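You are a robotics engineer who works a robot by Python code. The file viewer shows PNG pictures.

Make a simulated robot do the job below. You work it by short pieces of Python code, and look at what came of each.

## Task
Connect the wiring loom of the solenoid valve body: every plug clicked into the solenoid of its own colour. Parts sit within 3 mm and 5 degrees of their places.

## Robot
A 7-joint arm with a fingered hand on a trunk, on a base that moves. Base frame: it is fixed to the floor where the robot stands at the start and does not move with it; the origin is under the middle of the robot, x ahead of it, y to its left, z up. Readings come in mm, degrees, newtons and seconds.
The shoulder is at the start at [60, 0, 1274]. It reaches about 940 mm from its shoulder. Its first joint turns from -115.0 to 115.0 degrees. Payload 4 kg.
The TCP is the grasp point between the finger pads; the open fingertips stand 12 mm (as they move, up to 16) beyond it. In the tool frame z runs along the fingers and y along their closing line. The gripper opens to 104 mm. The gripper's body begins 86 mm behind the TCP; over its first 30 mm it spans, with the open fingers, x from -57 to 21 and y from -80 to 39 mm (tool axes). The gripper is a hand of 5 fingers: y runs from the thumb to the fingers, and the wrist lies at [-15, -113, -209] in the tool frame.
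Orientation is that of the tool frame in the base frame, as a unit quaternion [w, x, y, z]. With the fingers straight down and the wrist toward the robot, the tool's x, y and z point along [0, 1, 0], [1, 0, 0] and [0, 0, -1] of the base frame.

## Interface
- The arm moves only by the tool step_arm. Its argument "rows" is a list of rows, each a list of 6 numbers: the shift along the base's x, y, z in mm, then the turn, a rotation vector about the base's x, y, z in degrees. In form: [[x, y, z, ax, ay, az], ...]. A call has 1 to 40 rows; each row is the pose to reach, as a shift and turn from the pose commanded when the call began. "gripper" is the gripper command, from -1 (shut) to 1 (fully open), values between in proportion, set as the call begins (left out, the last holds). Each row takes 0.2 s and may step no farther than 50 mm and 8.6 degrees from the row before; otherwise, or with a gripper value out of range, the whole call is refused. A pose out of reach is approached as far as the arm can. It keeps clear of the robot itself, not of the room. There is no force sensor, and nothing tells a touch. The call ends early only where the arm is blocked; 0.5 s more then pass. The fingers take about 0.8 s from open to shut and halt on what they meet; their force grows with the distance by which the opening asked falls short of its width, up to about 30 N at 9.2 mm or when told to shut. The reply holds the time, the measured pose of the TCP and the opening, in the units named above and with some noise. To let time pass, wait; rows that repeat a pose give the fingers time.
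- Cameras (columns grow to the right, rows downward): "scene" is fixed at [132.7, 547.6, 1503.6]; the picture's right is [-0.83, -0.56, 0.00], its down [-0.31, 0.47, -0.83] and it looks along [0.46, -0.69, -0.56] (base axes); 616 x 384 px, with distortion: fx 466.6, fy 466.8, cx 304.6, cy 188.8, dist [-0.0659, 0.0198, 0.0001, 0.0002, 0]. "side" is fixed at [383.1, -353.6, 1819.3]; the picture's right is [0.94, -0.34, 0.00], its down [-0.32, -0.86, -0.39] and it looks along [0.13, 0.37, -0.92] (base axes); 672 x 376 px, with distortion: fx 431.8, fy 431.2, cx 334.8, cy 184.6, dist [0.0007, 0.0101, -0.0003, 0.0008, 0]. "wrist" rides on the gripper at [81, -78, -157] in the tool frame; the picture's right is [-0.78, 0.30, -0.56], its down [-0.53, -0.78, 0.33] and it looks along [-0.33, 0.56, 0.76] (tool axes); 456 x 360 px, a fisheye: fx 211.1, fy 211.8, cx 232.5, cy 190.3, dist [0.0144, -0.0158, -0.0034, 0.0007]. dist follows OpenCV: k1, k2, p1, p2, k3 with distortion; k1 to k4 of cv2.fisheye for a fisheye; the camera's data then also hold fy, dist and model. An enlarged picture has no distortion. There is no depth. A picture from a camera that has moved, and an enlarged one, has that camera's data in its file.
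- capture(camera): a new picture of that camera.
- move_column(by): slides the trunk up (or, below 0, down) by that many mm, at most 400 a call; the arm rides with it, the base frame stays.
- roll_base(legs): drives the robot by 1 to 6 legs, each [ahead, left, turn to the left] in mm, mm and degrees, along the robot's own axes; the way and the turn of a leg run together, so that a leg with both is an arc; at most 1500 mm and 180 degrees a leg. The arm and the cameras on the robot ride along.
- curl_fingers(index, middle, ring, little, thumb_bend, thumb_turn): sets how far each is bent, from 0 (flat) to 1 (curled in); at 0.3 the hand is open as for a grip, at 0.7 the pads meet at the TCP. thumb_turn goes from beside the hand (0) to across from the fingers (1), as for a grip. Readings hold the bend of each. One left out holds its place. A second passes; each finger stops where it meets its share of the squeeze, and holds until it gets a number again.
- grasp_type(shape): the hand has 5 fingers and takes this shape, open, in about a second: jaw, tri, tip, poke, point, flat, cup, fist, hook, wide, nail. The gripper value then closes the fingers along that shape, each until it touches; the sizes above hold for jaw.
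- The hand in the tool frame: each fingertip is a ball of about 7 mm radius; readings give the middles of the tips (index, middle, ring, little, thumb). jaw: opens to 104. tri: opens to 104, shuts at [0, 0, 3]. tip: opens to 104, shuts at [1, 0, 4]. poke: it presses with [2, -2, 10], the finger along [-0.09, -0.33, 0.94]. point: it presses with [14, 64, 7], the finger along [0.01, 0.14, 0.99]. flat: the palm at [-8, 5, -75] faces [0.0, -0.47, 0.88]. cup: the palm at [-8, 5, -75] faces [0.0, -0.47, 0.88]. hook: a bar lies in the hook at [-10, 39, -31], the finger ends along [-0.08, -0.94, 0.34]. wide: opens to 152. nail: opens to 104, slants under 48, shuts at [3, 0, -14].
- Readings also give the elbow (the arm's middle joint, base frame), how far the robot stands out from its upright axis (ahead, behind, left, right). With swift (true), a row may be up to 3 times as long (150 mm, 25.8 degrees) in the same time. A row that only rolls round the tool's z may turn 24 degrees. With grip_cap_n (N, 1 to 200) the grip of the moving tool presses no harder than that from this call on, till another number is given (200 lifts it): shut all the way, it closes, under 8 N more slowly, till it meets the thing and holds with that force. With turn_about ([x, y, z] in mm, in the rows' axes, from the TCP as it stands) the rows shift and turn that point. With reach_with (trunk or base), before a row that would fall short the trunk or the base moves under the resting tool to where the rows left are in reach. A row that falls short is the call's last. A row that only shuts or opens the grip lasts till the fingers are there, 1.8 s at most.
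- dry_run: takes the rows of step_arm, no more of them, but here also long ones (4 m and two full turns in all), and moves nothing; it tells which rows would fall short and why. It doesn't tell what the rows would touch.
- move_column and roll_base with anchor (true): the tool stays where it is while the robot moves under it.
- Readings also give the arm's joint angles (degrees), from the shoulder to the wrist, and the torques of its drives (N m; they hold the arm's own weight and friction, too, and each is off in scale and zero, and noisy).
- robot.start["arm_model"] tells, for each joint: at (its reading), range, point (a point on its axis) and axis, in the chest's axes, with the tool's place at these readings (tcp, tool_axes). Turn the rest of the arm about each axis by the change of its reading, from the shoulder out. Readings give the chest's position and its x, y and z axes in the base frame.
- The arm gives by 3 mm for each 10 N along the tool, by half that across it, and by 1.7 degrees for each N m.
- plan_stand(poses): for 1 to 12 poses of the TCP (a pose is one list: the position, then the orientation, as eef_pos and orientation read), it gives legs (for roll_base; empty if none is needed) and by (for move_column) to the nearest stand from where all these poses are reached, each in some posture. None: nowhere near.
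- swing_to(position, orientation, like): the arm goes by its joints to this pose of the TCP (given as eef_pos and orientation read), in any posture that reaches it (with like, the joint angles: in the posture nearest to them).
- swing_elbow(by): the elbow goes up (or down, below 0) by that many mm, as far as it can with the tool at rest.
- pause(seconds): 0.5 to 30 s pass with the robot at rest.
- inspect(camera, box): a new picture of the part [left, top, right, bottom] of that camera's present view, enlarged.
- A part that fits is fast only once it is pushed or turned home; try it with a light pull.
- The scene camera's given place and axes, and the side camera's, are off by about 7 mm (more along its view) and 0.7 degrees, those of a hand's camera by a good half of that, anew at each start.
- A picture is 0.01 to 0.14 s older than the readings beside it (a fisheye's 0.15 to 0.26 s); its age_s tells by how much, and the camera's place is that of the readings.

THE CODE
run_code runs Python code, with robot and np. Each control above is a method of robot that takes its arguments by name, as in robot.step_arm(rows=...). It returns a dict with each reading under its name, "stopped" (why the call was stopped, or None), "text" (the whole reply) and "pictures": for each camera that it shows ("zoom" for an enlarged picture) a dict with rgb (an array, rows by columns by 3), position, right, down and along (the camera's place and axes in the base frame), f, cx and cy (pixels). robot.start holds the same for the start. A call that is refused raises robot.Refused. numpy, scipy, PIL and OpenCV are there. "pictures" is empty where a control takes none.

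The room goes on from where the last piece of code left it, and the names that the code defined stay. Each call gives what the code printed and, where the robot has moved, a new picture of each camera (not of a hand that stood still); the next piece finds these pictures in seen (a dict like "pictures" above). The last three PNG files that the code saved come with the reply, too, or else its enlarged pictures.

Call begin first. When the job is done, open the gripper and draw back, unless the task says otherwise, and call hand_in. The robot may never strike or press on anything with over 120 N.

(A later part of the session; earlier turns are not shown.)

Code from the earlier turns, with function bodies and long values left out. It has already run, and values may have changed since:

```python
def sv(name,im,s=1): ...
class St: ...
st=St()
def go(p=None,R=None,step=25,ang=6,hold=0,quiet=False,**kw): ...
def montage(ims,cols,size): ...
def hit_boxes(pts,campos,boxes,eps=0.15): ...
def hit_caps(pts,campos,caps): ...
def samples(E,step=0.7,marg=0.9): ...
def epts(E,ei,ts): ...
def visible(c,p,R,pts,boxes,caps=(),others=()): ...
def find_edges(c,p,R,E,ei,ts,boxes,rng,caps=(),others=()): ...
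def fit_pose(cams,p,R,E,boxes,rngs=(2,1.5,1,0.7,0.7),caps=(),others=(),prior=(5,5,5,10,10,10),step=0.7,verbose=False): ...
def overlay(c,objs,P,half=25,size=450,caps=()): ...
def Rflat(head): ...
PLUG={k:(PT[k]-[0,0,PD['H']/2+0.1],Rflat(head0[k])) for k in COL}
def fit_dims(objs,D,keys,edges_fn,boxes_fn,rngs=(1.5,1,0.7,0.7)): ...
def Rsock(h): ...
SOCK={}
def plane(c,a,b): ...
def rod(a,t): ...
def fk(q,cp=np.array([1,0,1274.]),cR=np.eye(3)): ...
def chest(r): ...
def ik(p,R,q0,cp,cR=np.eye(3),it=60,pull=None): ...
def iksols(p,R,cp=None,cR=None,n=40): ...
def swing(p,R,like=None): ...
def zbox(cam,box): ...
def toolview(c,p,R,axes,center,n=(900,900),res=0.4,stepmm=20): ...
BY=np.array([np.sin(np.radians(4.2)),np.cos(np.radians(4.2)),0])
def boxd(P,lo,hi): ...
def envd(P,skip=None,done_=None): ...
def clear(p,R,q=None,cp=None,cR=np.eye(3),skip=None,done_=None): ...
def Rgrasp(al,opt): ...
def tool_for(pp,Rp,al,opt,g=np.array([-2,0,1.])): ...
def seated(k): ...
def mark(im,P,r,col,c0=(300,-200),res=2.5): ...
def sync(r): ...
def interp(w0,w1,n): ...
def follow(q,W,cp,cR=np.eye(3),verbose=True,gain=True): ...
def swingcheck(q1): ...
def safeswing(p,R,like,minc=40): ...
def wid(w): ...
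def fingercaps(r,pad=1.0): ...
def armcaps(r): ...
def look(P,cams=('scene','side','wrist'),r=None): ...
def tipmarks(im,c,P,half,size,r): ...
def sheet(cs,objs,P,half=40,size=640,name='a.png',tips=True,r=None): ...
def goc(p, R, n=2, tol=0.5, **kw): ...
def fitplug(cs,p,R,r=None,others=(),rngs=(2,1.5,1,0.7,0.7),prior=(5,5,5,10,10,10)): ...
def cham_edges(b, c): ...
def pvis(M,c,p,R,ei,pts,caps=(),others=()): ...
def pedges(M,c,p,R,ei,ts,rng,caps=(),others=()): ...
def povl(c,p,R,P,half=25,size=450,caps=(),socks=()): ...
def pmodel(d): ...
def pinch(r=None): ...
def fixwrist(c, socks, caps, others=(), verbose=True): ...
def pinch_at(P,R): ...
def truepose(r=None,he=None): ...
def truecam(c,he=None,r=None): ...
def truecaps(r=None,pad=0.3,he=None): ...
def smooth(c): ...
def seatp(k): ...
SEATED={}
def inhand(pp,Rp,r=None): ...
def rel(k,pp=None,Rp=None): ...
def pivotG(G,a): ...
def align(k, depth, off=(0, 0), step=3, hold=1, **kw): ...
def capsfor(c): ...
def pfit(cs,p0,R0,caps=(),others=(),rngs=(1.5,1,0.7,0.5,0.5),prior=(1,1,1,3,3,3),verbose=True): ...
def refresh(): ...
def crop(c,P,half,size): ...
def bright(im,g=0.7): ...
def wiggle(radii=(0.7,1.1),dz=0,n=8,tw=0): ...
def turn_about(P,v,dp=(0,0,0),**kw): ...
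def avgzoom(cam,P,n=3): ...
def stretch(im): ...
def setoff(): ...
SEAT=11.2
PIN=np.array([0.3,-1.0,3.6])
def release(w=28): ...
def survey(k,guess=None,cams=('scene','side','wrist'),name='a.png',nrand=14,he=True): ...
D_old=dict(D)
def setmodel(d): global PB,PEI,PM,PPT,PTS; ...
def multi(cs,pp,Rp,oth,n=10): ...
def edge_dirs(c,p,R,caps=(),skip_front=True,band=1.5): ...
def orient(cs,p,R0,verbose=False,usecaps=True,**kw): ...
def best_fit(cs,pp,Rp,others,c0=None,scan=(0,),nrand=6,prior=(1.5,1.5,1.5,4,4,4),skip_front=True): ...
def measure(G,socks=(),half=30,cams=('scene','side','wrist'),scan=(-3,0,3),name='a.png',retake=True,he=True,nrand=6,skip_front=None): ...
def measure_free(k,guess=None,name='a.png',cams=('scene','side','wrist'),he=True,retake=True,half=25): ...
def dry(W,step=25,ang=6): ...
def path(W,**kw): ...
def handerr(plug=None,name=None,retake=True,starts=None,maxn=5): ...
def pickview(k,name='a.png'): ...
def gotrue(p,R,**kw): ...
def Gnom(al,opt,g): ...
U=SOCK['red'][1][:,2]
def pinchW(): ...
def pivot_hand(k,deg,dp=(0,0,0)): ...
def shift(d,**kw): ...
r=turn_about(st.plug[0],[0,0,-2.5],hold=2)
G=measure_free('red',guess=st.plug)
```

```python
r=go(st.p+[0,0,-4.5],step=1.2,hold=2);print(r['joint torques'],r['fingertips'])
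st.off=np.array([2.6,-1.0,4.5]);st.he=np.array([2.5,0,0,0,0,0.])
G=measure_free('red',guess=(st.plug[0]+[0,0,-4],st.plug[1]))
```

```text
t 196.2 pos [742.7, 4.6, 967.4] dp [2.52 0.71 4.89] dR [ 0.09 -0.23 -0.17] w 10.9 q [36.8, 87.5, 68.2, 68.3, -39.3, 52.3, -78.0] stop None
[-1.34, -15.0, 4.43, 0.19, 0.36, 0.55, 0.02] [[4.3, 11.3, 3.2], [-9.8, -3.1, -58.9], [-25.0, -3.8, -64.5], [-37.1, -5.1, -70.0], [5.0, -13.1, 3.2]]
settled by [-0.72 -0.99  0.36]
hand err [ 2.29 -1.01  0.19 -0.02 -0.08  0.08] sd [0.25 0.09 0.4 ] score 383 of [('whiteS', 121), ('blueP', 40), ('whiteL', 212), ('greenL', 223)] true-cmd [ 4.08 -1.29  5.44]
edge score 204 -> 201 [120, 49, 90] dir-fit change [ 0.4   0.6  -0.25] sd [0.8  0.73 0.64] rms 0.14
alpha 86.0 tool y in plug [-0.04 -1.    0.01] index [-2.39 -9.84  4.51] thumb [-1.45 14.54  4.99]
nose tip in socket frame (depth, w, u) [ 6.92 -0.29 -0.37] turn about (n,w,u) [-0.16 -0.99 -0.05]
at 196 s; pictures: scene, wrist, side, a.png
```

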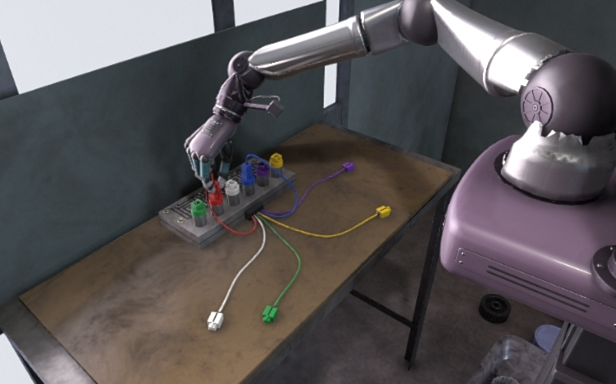

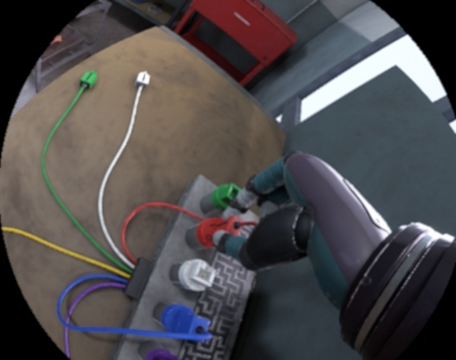

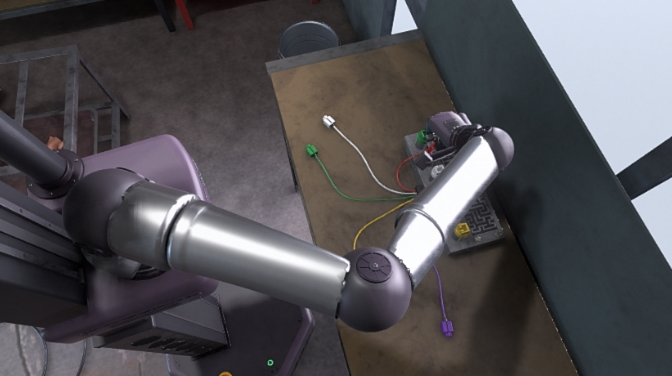

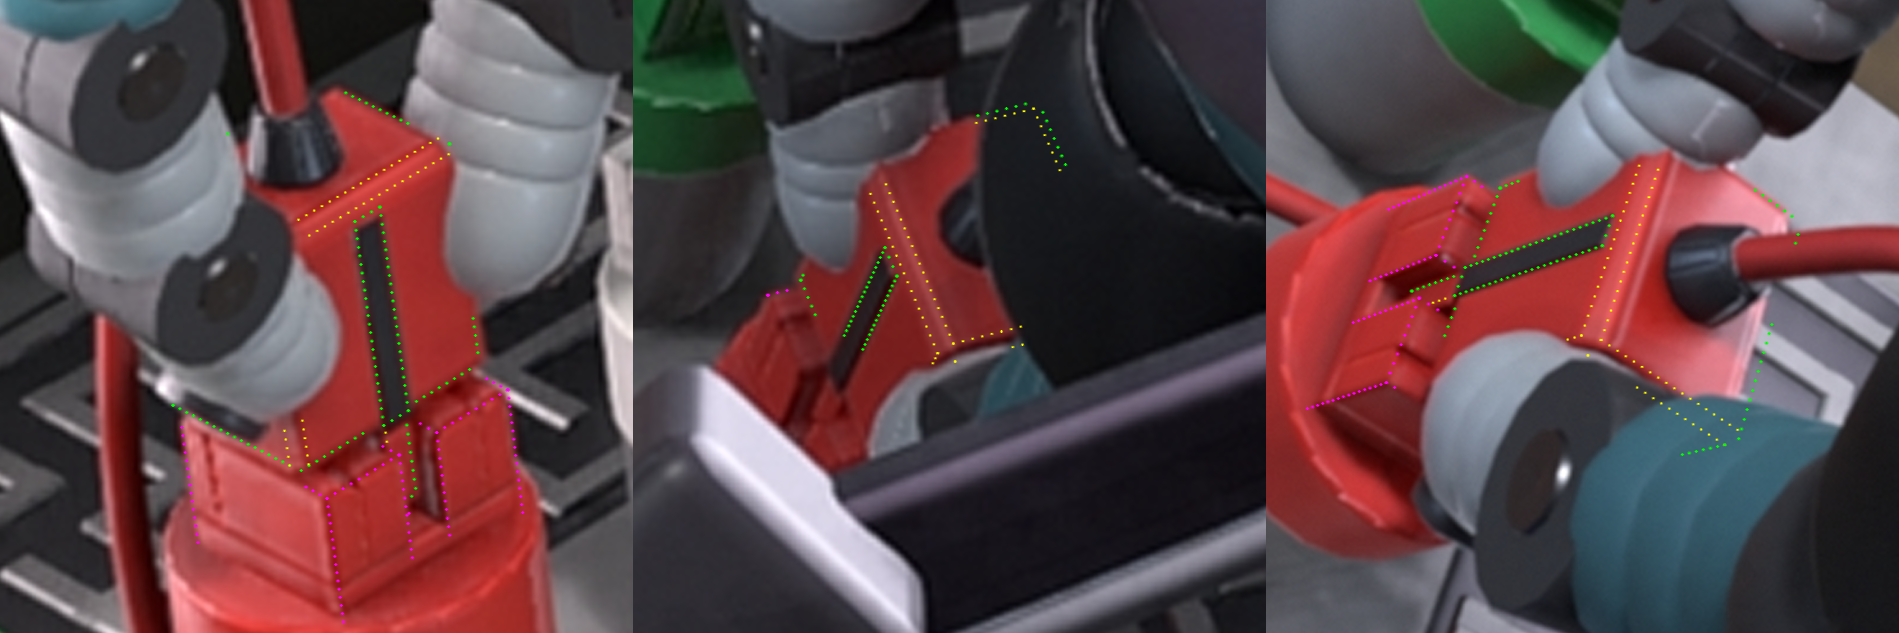

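```python
r=go(st.p+[0,0,4.5]+U*1.5,step=1.5,hold=1);print(r['joint torques'],r['fingertips'])
release(28)
st.off=np.array([2.0,-1.0,0.3])
def regrip_pose(k,opt,al=90,g=(-2.5,0,-0.3)):
    pp,Rp=seated(k);return tool_for(pp+[0,0,max(0,st.plug[0][2]-pp[2])],Rp,al,opt,np.array(g))
G=measure_free('red',guess=st.plug,name='b.png');setoff()
r=gotrue(*regrip_pose('red','B'),step=2,ang=2,hold=3)
G=measure_free('red',guess=st.plug)
```

```text
t 197.3 pos [741.7, 5.0, 967.4] dp [3.01 1.   0.39] dR [ 0.08 -0.23 -0.05] w 10.6 q [37.1, 87.2, 68.1, 69.0, -39.3, 52.0, -77.8] stop None
[-0.67, -17.97, 6.66, 0.73, 1.01, 0.83, 0.34] [[4.3, 11.3, 3.2], [-9.8, -3.1, -58.9], [-25.0, -3.8, -64.5], [-37.1, -5.1, -70.0], [5.4, -14.1, 2.9]]
soft [1.1, 14.0, 5.6] [0.9, -15.1, 4.0] 9.0
open [-0.1, 20.6, 5.0] [0.0, -22.3, 3.4] 26.3
settled by [-1.74 -1.49 -0.98]
hand err [ 2.65 -1.12  1.5   0.11 -0.08  0.01] sd [0.26 0.09 0.41] score 363 of [('whiteS', 108), ('blueP', 38), ('whiteL', 213), ('greenL', 217)] true-cmd [ 2.32 -0.71  0.92]
edge score 275 -> 262 [163, 72, 141] dir-fit change [ 2.97 -0.8   0.85] sd [0.44 0.4  0.37] rms 0.57
alpha 87.1 tool y in plug [-0.07 -1.    0.06] index [ -1.86 -19.5    3.72] thumb [-0.26 23.34  1.5 ]
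nose tip in socket frame (depth, w, u) [6.83 0.47 0.06] turn about (n,w,u) [ 2.54 -0.42  2.22]
offset true - commanded [ 2.32 -0.71  0.92]
t 204.7 pos [742.3, 6.0, 968.6] dp [0.05 0.44 0.87] dR [ 0.13  0.15 -0.02] w 26.0 q [34.5, 86.6, 67.0, 66.0, -38.6, 55.0, -75.4] stop None
settled by [-0.19 -0.03  0.44]
hand err [ 1.25 -1.31 -0.46  0.04 -0.06 -0.01] sd [0.23 0.08 0.4 ] score 383 of [('whiteS', 116), ('blueP', 42), ('whiteL', 209), ('greenL', 221)] true-cmd [ 1.12 -0.91  0.85]
edge score 236 -> 226 [180, 14, 138] dir-fit change [-0.27 -1.3   0.64] sd [0.46 0.42 0.38] rms 0.68
alpha 89.7 tool y in plug [-0.05 -1.    0.05] index [ -2.22 -20.75   1.57] thumb [-1.68 22.13 -0.57]
nose tip in socket frame (depth, w, u) [6.98 0.45 0.19] turn about (n,w,u) [ 3.   -0.43  2.74]
at 205 s; pictures: scene, wrist, side, b.png, a.png
```

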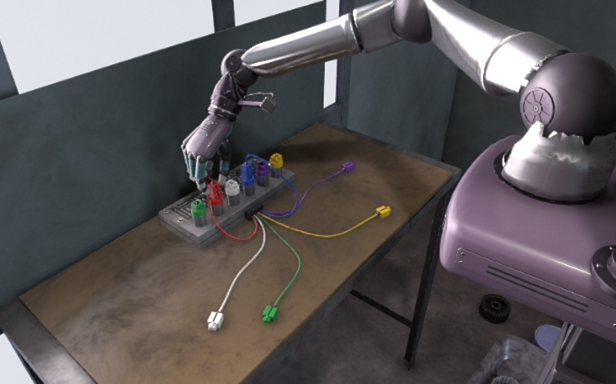

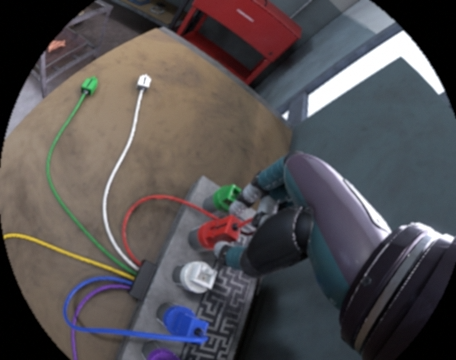

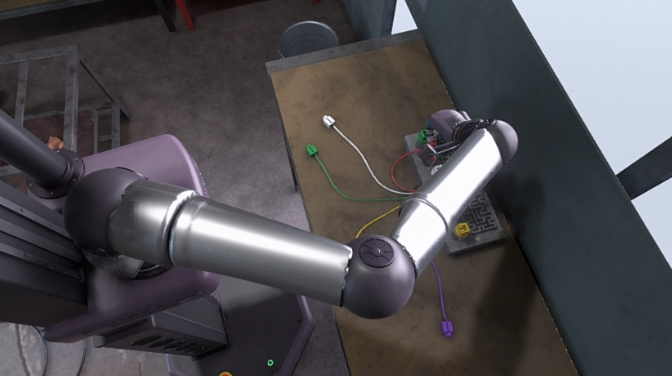

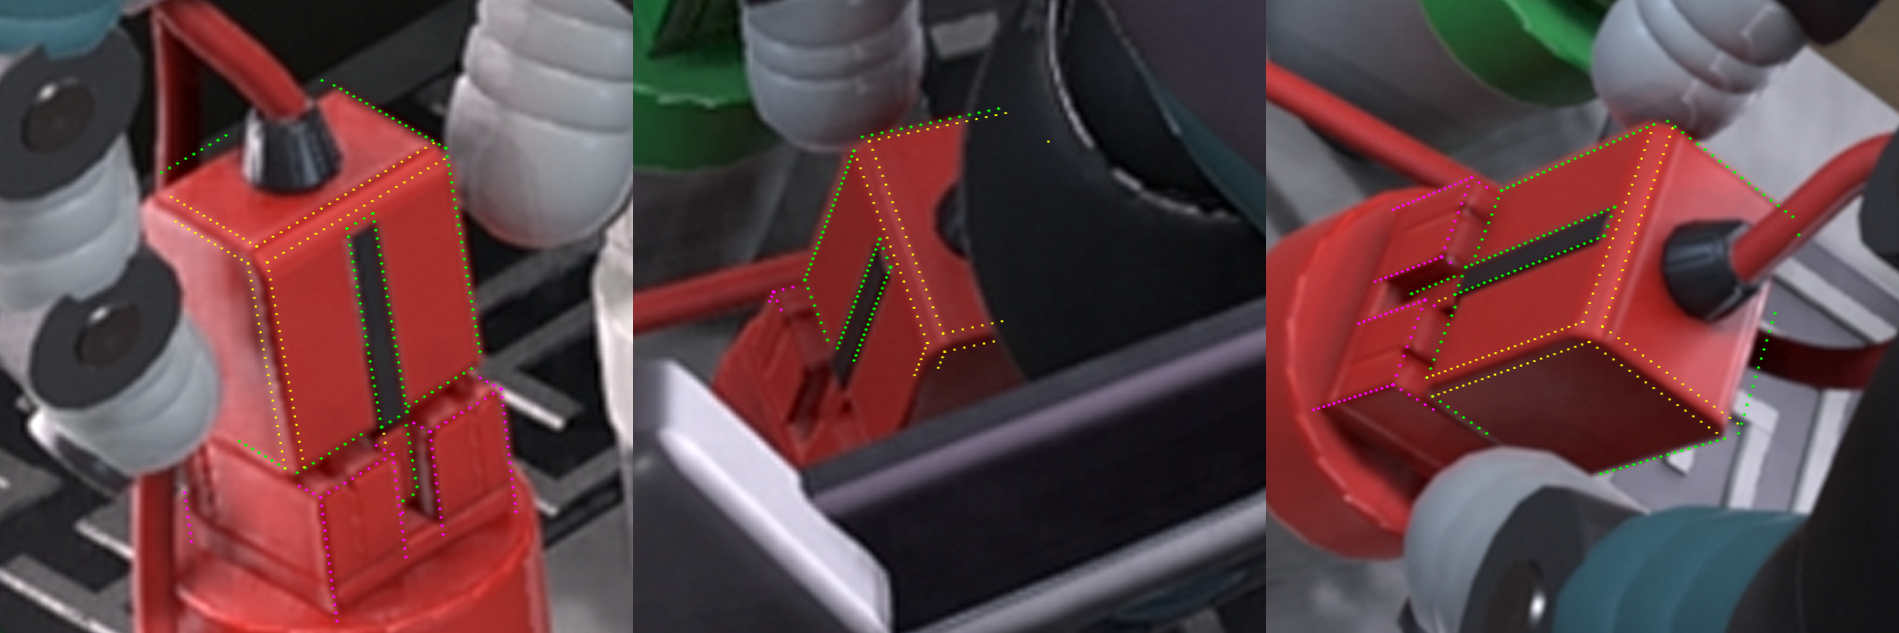

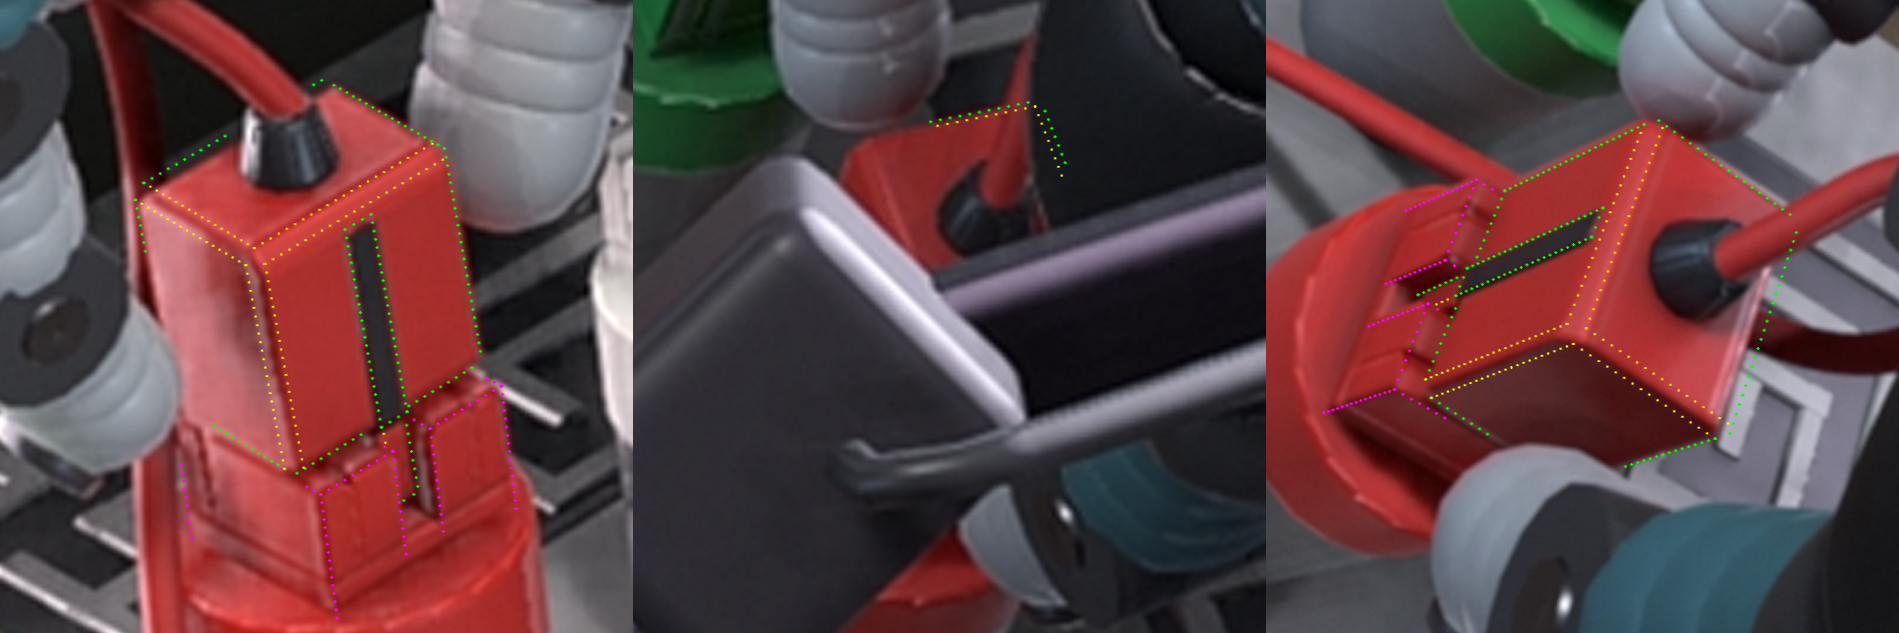

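```python
setmodel(dict(D_old,L=21.95,W=19.9,H=15.3,c=1.05))
r=go(st.p-U*0.5,gripper=-1,grip_cap_n=20,hold=5);print(r['joint torques'],r['fingertips'])
r=turn_about(st.plug[0],[0,0,3.0],-BY*1.5,hold=1)
r=go(st.p+[0,0,-12]-BY*0.8,step=1.5,hold=3);print(r['joint torques'],r['fingertips'])
st.off=np.array([2,0,10.])
G=measure_free('red')
```

```text
t 206.8 pos [743.0, 6.0, 967.6] dp [ 0.25  0.47 -0.13] dR [ 0.13  0.15 -0.02] w 8.0 q [34.3, 86.7, 67.0, 65.6, -38.6, 55.1, -75.5] stop None
[-0.72, -19.13, 6.87, -2.01, 0.63, 0.18, 0.03] [[1.6, 12.0, 5.6], [-9.3, -3.1, -58.5], [-24.7, -6.2, -64.8], [-36.4, -5.9, -70.3], [0.2, -15.8, 2.8]]
t 207.6 pos [742.5, 5.8, 967.8] dp [-0.12  1.75  0.07] dR [ 0.36 -0.07 -0.15] w 7.7 q [33.8, 87.1, 67.5, 64.1, -38.4, 57.7, -78.4] stop None
t 210.1 pos [743.6, 5.8, 965.1] dp [1.04 2.55 9.37] dR [ 0.59 -0.07 -0.04] w 7.7 q [33.3, 87.8, 67.5, 63.0, -38.2, 57.8, -79.1] stop None
[0.23, -11.87, -0.32, -1.44, -1.42, 0.03, -0.23] [[1.1, 13.1, 4.9], [-9.3, -2.6, -58.4], [-24.5, -4.7, -65.3], [-37.4, -4.7, -70.1], [0.2, -15.8, 2.8]]
settled by [-1.17 -0.8   0.77]
hand err [ 2.84 -0.83  0.3   0.07 -0.13  0.  ] sd [0.22 0.09 0.41] score 394 of [('whiteS', 120), ('blueP', 41), ('whiteL', 214), ('greenL', 225)] true-cmd [ 2.71  0.92 10.44]
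edge score 199 -> 201 [148, 28, 130] dir-fit change [-2.37 -1.49 -1.2 ] sd [0.54 0.48 0.44] rms 0.74
alpha 89.0 tool y in plug [-0.03 -1.    0.02] index [  0.01 -12.98   0.21] thumb [-1.23 15.96 -1.09]
nose tip in socket frame (depth, w, u) [ 7.72 -0.04 -0.02] turn about (n,w,u) [-2.09 -0.79  1.29]
at 210 s; pictures: scene, wrist, side, a.png
```

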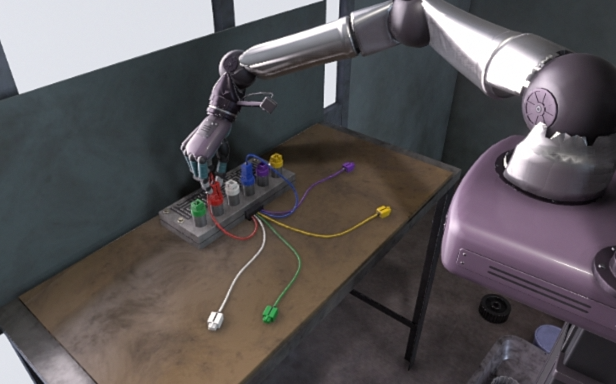

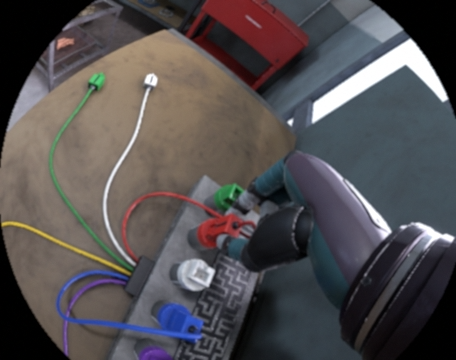

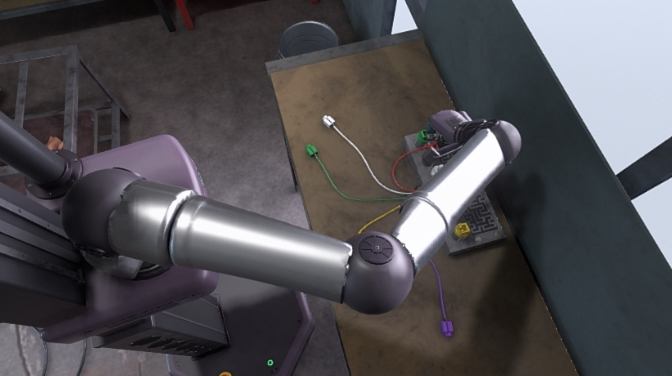

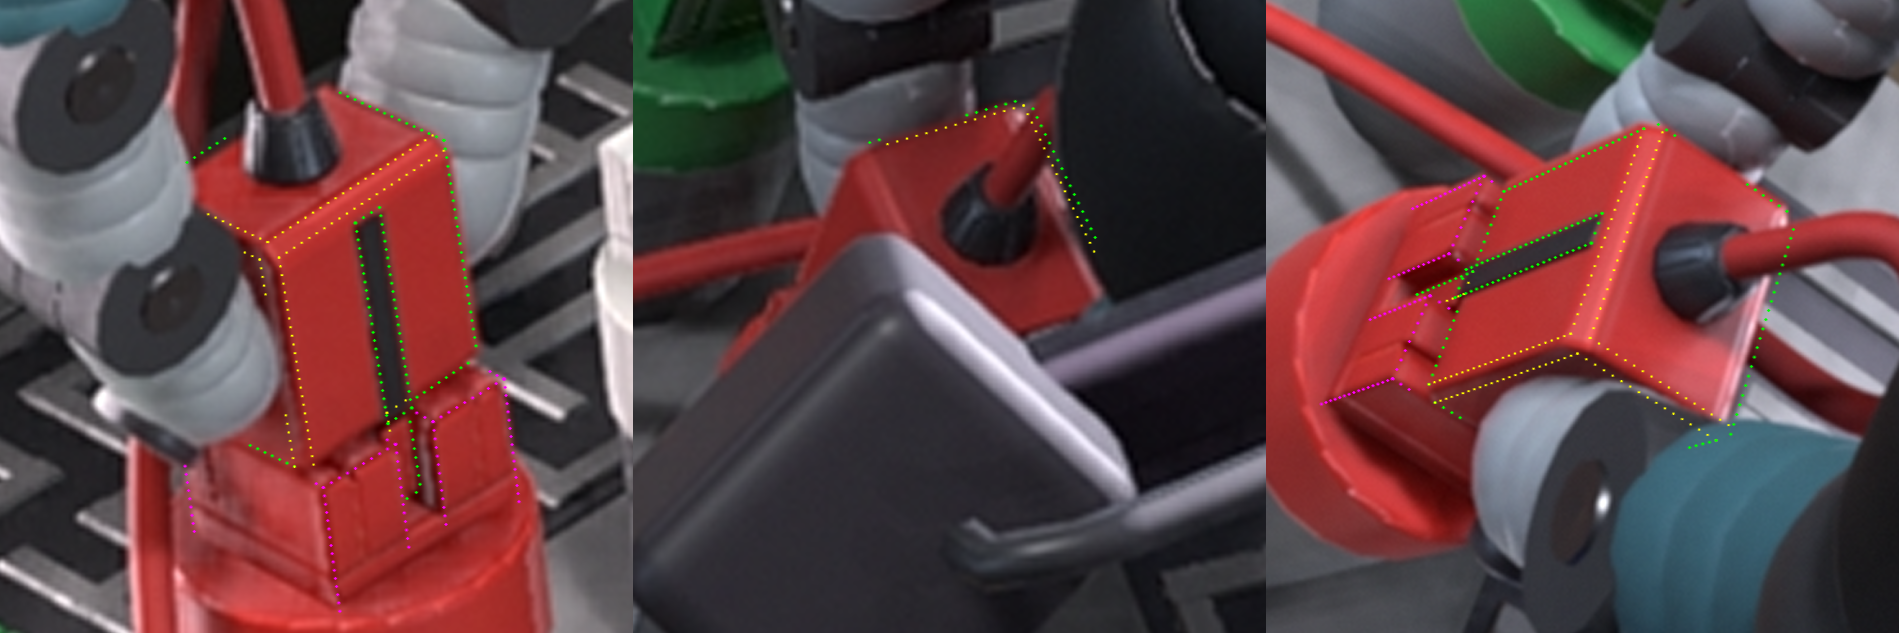

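```python
r=go(st.p+[0,0,10]+BY*0.8,step=2,hold=2);print('neutral',r['joint torques'])
r=turn_about(st.plug[0],[0,0,-1.5],hold=0)
r=go(st.p+[0,0,6.5],step=1,hold=3);print('pull',r['joint torques'])
st.off=np.array([1.5,-0.5,-3.])
G=measure_free('red',guess=(seated('red')[0]+[0,0,1],seated('red')[1]))
```

```text
t 211.8 pos [742.2, 5.5, 966.4] dp [-0.42  1.45  0.67] dR [0.36 0.16 0.07] w 7.5 q [33.6, 87.2, 67.3, 63.8, -38.1, 57.7, -78.8] stop None
neutral [0.83, -19.61, 5.68, -1.78, 0.26, 0.37, 0.07]
t 212.5 pos [742.2, 5.5, 966.4] dp [-0.43  1.47  0.67] dR [ 0.01 -0.07  0.09] w 7.4 q [33.9, 86.7, 66.9, 64.9, -38.3, 56.1, -77.2] stop None
t 214.5 pos [743.2, 5.3, 969.3] dp [ 0.57  1.27 -2.93] dR [ 0.01  0.05 -0.14] w 6.9 q [34.1, 86.4, 66.8, 65.3, -38.1, 56.1, -77.0] stop None
pull [1.97, -24.32, 9.42, -3.36, 0.97, 0.11, 0.1]
settled by [-0.83 -0.76 -2.03]
hand err [ 2.02 -0.46  1.48  0.04 -0.1  -0.  ] sd [0.23 0.08 0.41] score 402 of [('whiteS', 119), ('blueP', 42), ('whiteL', 214), ('greenL', 223)] true-cmd [ 1.76  0.05 -3.48]
edge score 191 -> 181 [133, 13, 112] dir-fit change [-2.06 -1.82 -0.9 ] sd [0.52 0.41 0.4 ] rms 0.68
alpha 91.8 tool y in plug [-0.03 -1.    0.  ] index [ -2.18 -12.85   0.2 ] thumb [-3.32 16.1  -0.79]
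nose tip in socket frame (depth, w, u) [ 7.28  0.25 -0.2 ] turn about (n,w,u) [-1.41  1.79  1.92]
at 215 s; pictures: scene, wrist, side, a.png
```

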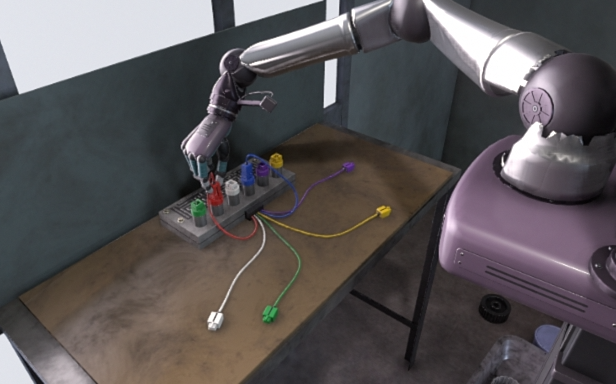

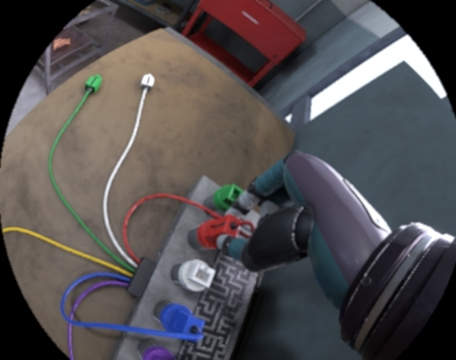

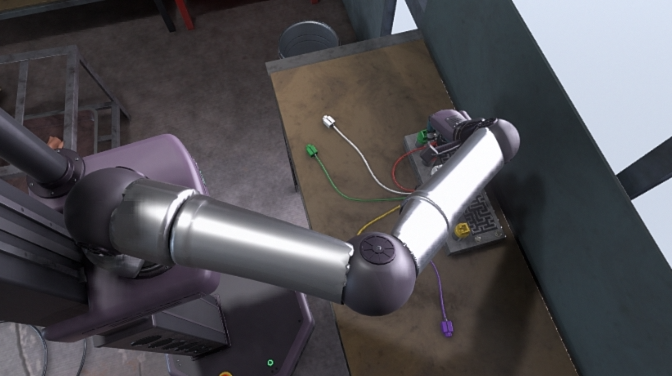

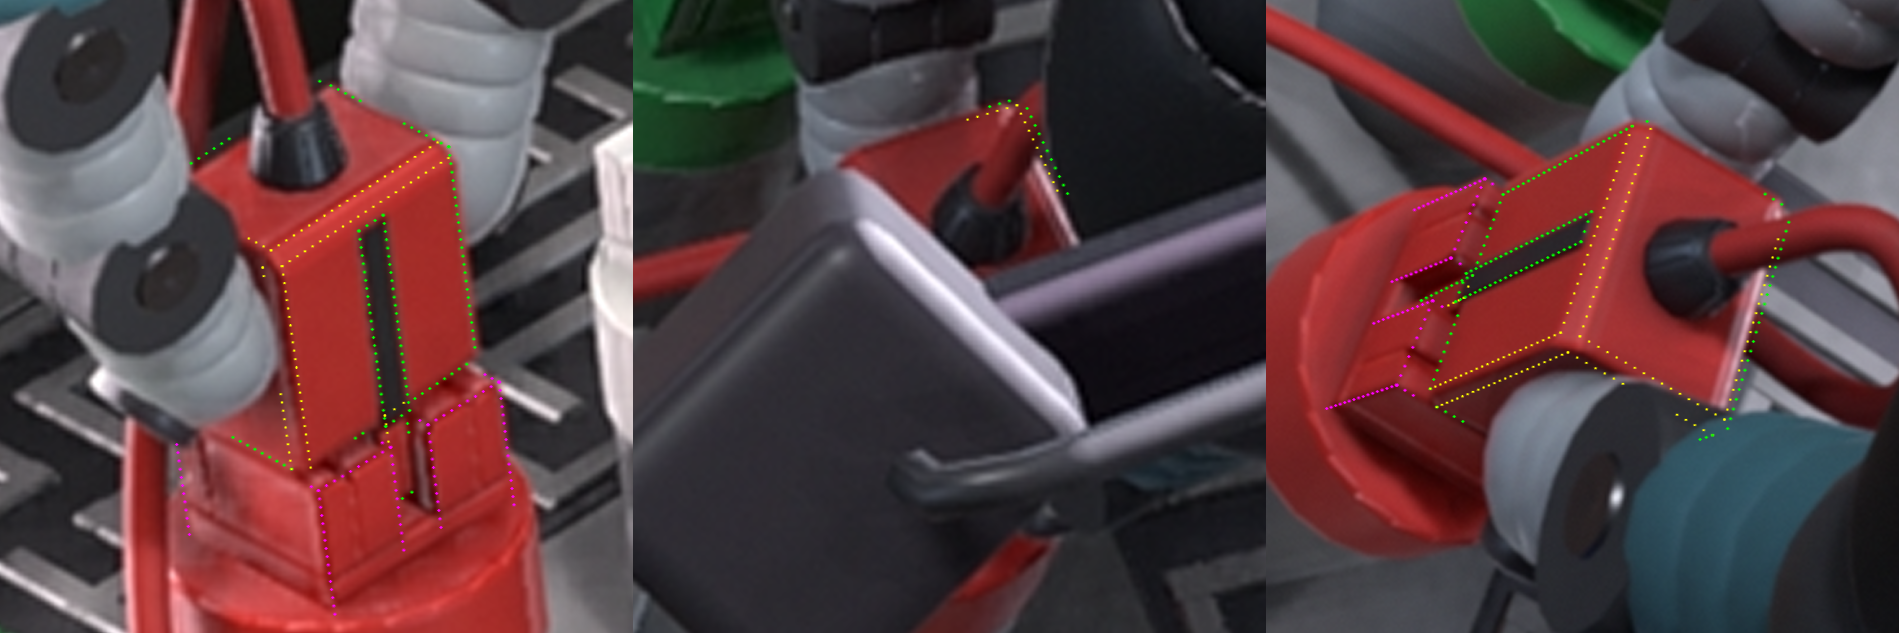

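```python
r=go(st.p+[0,0,2.5],step=1,hold=3);print('pull',r['joint torques'])
G=measure_free('red',guess=(st.plug[0]+[0,0,1],st.plug[1]))
```

```text
t 216.1 pos [743.9, 5.0, 972.3] dp [ 1.27  0.97 -2.43] dR [ 0.01  0.05 -0.14] w 6.7 q [34.1, 86.1, 66.9, 65.4, -38.0, 56.2, -76.8] stop None
pull [1.33, -25.63, 11.47, -4.12, 1.43, -0.16, 0.12]
settled by [-1.23  1.01 -1.39]
hand err [ 1.71 -1.77  0.04 -0.02 -0.11  0.06] sd [0.22 0.08 0.4 ] score 405 of [('whiteS', 118), ('blueP', 42), ('whiteL', 210), ('greenL', 226)] true-cmd [ 1.75  0.22 -3.78]
edge score 201 -> 193 [148, 16, 117] dir-fit change [-2.28 -0.06 -1.83] sd [0.53 0.66 0.64] rms 0.26
alpha 92.4 tool y in plug [-0.02 -1.   -0.01] index [ -1.95 -12.67  -0.01] thumb [-3.55 16.27 -0.57]
nose tip in socket frame (depth, w, u) [ 5.07 -0.44 -0.42] turn about (n,w,u) [-2.32  2.47  0.99]
at 216 s; pictures: scene, wrist, side, a.png
```

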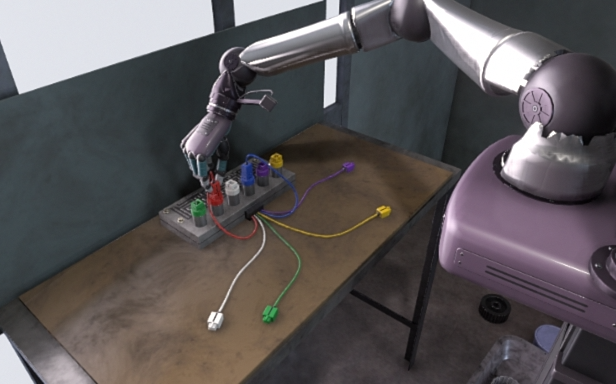

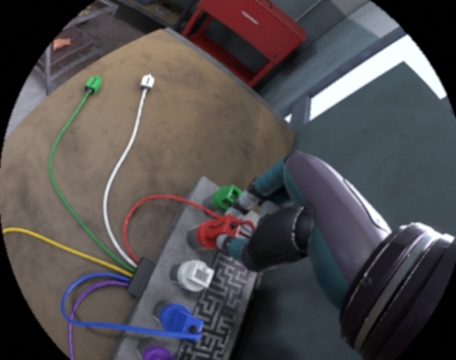

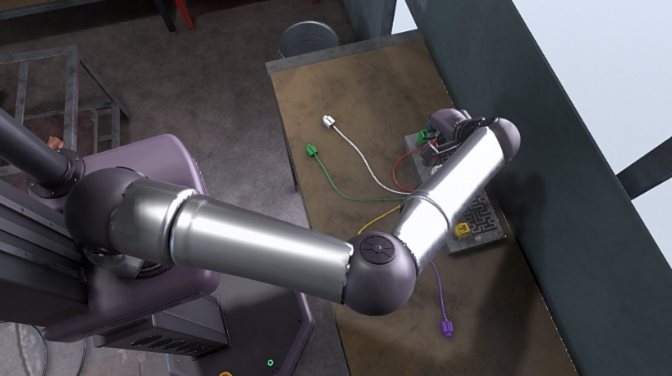

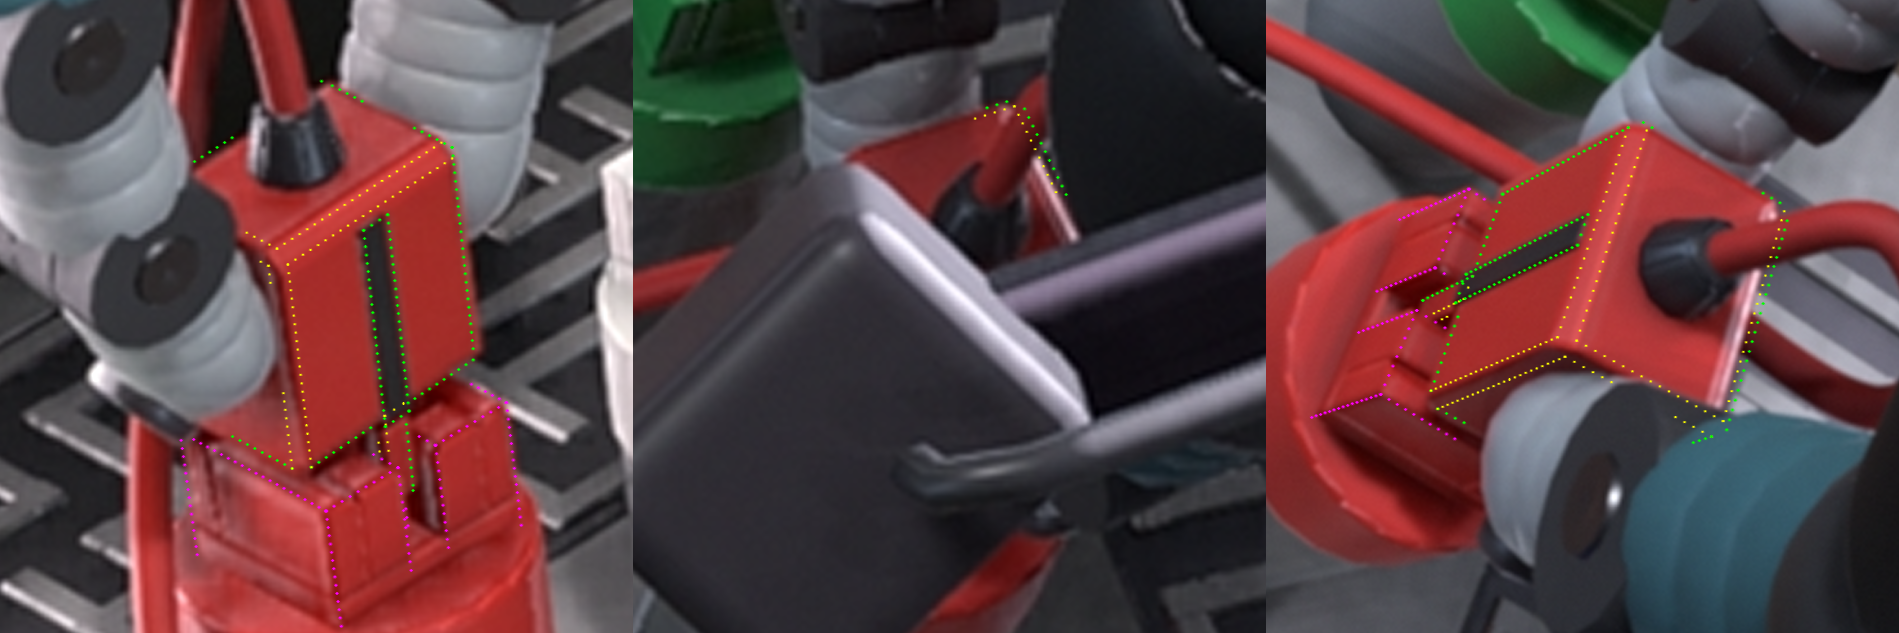

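```python
r=turn_about(st.plug[0],[0,0,-1.5],[0,0,-5]-BY*0.5,step=1.5,hold=0)
r=go(st.p+[0,0,-14.5]-BY*0.8,step=1.5,hold=3);print(r['joint torques'],r['fingertips'])
r=go(st.p+[0,0,11]+BY*0.3,step=2,hold=2);print(r['joint torques'])
release(27)
st.off=np.array([1.5,-0.5,0.5])
G=measure_free('red')
```

```text
t 217.2 pos [744.0, 4.9, 971.9] dp [1.42 1.39 2.17] dR [ 0.24  0.04 -0.02] w 7.1 q [34.7, 86.4, 67.5, 66.1, -38.9, 55.3, -75.1] stop None
t 219.9 pos [743.8, 5.2, 966.1] dp [ 1.28  2.49 10.87] dR [ 0.58 -0.21 -0.25] w 7.4 q [34.5, 87.1, 67.2, 65.3, -38.7, 55.0, -75.8] stop None
[0.95, -12.14, 0.21, -1.4, -1.39, 0.24, -0.22] [[1.1, 13.1, 4.9], [-9.3, -2.6, -58.4], [-24.5, -4.7, -65.3], [-37.4, -4.7, -70.1], [-0.2, -13.6, 3.3]]
t 221.6 pos [743.0, 5.4, 966.5] dp [0.46 2.39 0.27] dR [ 0.47  0.03 -0.14] w 6.9 q [34.7, 86.6, 67.1, 65.8, -38.6, 55.1, -75.6] stop None
[1.79, -20.13, 6.47, -2.55, 0.09, 0.27, 0.01]
soft [0.4, 13.9, 6.0] [-0.6, -15.8, 4.0] 10.3
open [-0.3, 22.0, 3.9] [-0.8, -21.2, 2.9] 28.5
settled by [-2.19  0.43  1.67]
hand err [ 3.91 -1.34 -0.52  0.01 -0.13  0.03] sd [0.24 0.09 0.43] score 394 of [('whiteS', 116), ('blueP', 40), ('whiteL', 219), ('greenL', 223)] true-cmd [ 1.88 -0.22  1.12]
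edge score 245 -> 228 [185, 18, 130] dir-fit change [ 0.41 -1.23  0.84] sd [0.49 0.43 0.37] rms 0.72
alpha 89.3 tool y in plug [-0.02 -1.    0.06] index [ -2.01 -21.15   0.48] thumb [-1.95 21.95 -2.6 ]
nose tip in socket frame (depth, w, u) [7.42 0.68 0.18] turn about (n,w,u) [ 3.51 -0.77  1.32]
at 228 s; pictures: scene, wrist, side, a.png
```

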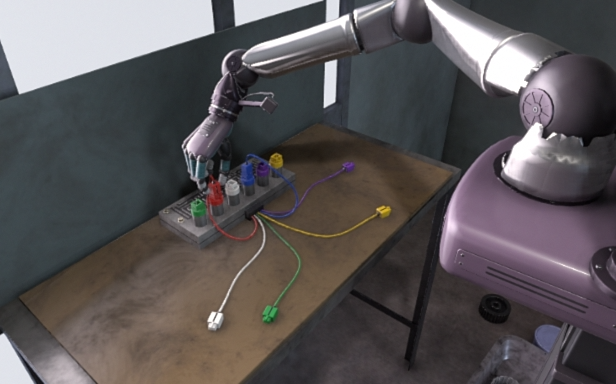

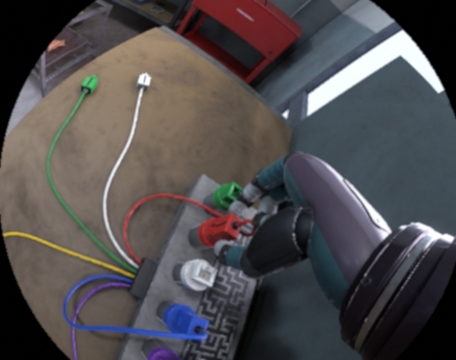

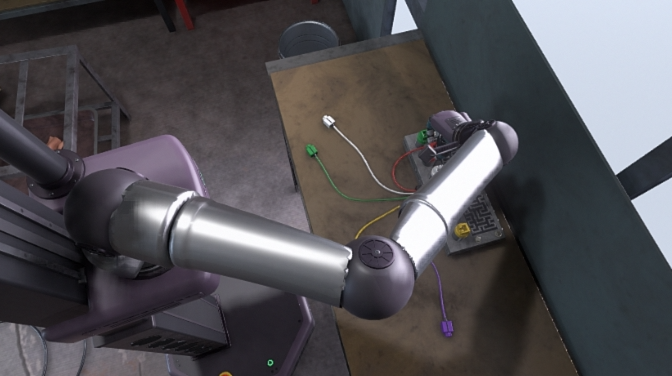

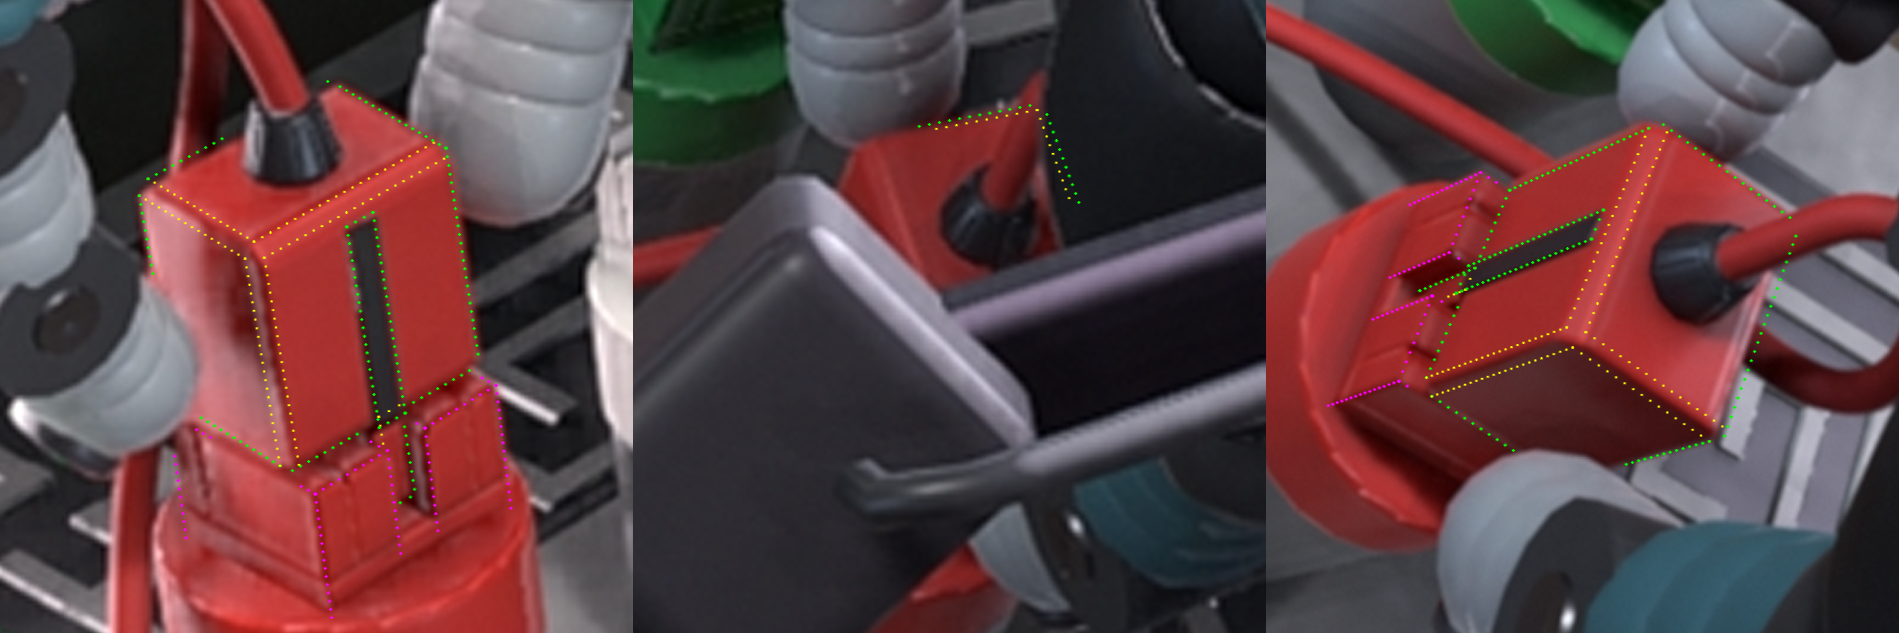

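```python
import inspect as _ins
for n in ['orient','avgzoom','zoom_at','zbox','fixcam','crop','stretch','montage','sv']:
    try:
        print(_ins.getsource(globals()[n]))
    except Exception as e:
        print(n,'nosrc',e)
np.set_printoptions(precision=2,suppress=True)
for k in PLUG: print(k,PLUG[k][0],PLUG[k][1].T.tolist())
for k in SOCK: print(k,SOCK[k][0],np.round(SOCK[k][1].T,3).tolist())
print(SEATED)
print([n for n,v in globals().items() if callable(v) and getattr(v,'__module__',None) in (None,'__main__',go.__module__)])
```

```text
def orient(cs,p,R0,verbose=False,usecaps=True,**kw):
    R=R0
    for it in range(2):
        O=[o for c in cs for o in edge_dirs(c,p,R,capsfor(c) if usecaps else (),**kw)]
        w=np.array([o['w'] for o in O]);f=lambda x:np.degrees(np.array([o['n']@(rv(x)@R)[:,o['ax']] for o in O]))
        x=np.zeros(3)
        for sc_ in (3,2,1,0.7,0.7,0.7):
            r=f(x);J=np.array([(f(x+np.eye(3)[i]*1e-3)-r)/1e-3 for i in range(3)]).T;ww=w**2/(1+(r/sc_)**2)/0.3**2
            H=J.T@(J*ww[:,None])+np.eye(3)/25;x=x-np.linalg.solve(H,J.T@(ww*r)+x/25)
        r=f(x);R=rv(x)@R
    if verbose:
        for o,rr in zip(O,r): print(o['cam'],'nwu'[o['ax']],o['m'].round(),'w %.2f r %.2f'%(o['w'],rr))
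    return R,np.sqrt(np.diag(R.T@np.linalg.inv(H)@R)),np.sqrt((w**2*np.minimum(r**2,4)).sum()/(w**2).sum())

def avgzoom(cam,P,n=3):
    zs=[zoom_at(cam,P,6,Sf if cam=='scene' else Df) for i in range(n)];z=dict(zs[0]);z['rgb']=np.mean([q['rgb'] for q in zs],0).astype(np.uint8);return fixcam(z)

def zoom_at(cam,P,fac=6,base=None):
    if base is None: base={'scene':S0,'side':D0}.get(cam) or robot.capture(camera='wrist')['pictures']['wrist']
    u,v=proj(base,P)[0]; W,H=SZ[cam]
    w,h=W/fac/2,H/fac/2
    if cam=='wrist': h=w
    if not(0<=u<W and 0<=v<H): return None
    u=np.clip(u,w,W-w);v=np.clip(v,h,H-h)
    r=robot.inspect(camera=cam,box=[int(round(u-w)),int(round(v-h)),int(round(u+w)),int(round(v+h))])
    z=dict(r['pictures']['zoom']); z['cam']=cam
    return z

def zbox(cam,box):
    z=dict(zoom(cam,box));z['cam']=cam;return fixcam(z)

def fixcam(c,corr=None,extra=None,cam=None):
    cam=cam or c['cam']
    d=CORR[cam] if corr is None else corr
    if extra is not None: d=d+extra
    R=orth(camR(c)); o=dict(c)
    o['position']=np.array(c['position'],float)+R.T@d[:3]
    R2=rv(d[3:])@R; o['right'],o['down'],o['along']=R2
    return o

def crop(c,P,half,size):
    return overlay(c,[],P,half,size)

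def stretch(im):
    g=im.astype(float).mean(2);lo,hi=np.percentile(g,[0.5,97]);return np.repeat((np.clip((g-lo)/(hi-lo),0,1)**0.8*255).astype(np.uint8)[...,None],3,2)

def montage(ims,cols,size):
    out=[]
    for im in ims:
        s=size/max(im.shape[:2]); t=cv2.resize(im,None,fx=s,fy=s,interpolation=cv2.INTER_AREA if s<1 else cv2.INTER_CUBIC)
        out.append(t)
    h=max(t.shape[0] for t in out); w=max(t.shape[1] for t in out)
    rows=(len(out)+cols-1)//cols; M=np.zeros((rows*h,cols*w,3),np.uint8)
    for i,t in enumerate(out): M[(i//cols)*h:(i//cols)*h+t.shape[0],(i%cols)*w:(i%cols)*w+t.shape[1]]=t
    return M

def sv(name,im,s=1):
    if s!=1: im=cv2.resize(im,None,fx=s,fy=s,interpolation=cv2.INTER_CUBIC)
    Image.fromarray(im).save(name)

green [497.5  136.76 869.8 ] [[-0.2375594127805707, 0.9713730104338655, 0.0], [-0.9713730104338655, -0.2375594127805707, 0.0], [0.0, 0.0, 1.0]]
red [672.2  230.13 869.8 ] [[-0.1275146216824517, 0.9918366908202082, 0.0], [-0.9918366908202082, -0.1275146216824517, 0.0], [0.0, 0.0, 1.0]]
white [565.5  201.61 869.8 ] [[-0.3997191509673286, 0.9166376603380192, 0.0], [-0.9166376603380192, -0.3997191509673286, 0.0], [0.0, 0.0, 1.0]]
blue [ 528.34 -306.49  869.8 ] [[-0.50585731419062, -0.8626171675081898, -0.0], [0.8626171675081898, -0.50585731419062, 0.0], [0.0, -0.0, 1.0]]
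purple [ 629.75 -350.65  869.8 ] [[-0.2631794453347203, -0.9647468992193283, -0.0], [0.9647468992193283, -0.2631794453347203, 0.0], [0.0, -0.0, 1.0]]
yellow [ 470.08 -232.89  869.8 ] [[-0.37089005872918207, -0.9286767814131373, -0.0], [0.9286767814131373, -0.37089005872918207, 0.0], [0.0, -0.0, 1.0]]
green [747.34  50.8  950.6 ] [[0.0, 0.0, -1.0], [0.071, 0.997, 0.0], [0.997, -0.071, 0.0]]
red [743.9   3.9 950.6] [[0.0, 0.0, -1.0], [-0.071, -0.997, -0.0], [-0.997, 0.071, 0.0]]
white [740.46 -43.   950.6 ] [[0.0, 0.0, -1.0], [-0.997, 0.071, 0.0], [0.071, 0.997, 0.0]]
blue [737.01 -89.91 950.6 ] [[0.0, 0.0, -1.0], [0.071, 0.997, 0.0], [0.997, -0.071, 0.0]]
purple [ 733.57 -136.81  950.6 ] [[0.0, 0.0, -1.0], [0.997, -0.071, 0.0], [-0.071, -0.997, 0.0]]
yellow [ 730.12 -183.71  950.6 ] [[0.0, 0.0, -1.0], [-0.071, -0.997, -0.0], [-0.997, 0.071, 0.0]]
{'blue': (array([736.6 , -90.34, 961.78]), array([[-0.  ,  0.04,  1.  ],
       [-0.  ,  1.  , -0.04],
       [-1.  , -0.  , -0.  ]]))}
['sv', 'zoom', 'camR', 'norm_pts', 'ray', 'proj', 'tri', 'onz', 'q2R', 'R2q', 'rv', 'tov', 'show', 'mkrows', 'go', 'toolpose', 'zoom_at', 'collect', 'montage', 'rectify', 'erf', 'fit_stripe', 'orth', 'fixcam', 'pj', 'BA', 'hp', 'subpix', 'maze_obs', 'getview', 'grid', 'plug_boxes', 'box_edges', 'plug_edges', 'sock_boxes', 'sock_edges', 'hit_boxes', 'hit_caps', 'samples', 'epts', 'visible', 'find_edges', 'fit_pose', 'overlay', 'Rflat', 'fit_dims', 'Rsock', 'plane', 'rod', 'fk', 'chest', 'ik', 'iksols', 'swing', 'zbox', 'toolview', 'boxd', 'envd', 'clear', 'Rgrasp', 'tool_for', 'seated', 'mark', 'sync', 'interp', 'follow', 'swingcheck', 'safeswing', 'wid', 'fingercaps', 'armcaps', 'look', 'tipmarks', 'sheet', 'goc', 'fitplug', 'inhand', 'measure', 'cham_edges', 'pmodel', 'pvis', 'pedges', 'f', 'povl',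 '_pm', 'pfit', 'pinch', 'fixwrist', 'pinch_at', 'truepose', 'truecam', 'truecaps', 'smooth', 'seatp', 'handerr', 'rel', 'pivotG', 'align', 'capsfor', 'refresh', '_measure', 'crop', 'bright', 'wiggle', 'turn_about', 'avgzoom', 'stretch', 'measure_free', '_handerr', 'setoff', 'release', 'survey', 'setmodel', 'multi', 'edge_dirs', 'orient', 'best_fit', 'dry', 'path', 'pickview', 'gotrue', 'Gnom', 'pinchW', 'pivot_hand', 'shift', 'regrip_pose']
at 228 s; pictures: none, as the robot has not moved
```

```python
print(PIN,SEAT)
G=measure_free('red',guess=st.plug)
sv('b.png',montage([robot.capture(camera=c)['pictures'][c]['rgb'] for c in ('scene','side','wrist')],2,900))
```

```text
[ 0.3 -1.   3.6] 11.2
hand err [ 3.93 -1.33 -0.56  0.01 -0.12  0.03] sd [0.24 0.09 0.43] score 397 of [('whiteS', 116), ('blueP', 41), ('whiteL', 219), ('greenL', 226)] true-cmd [ 1.89 -0.21  1.08]
edge score 244 -> 230 [186, 18, 135] dir-fit change [ 0.46 -1.36  1.02] sd [0.47 0.43 0.36] rms 0.68
alpha 89.2 tool y in plug [-0.02 -1.    0.06] index [ -1.96 -21.16   0.47] thumb [-1.91 21.94 -2.65]
nose tip in socket frame (depth, w, u) [7.41 0.66 0.23] turn about (n,w,u) [ 3.56 -0.86  1.31]
at 228 s; pictures: a.png, b.png
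```

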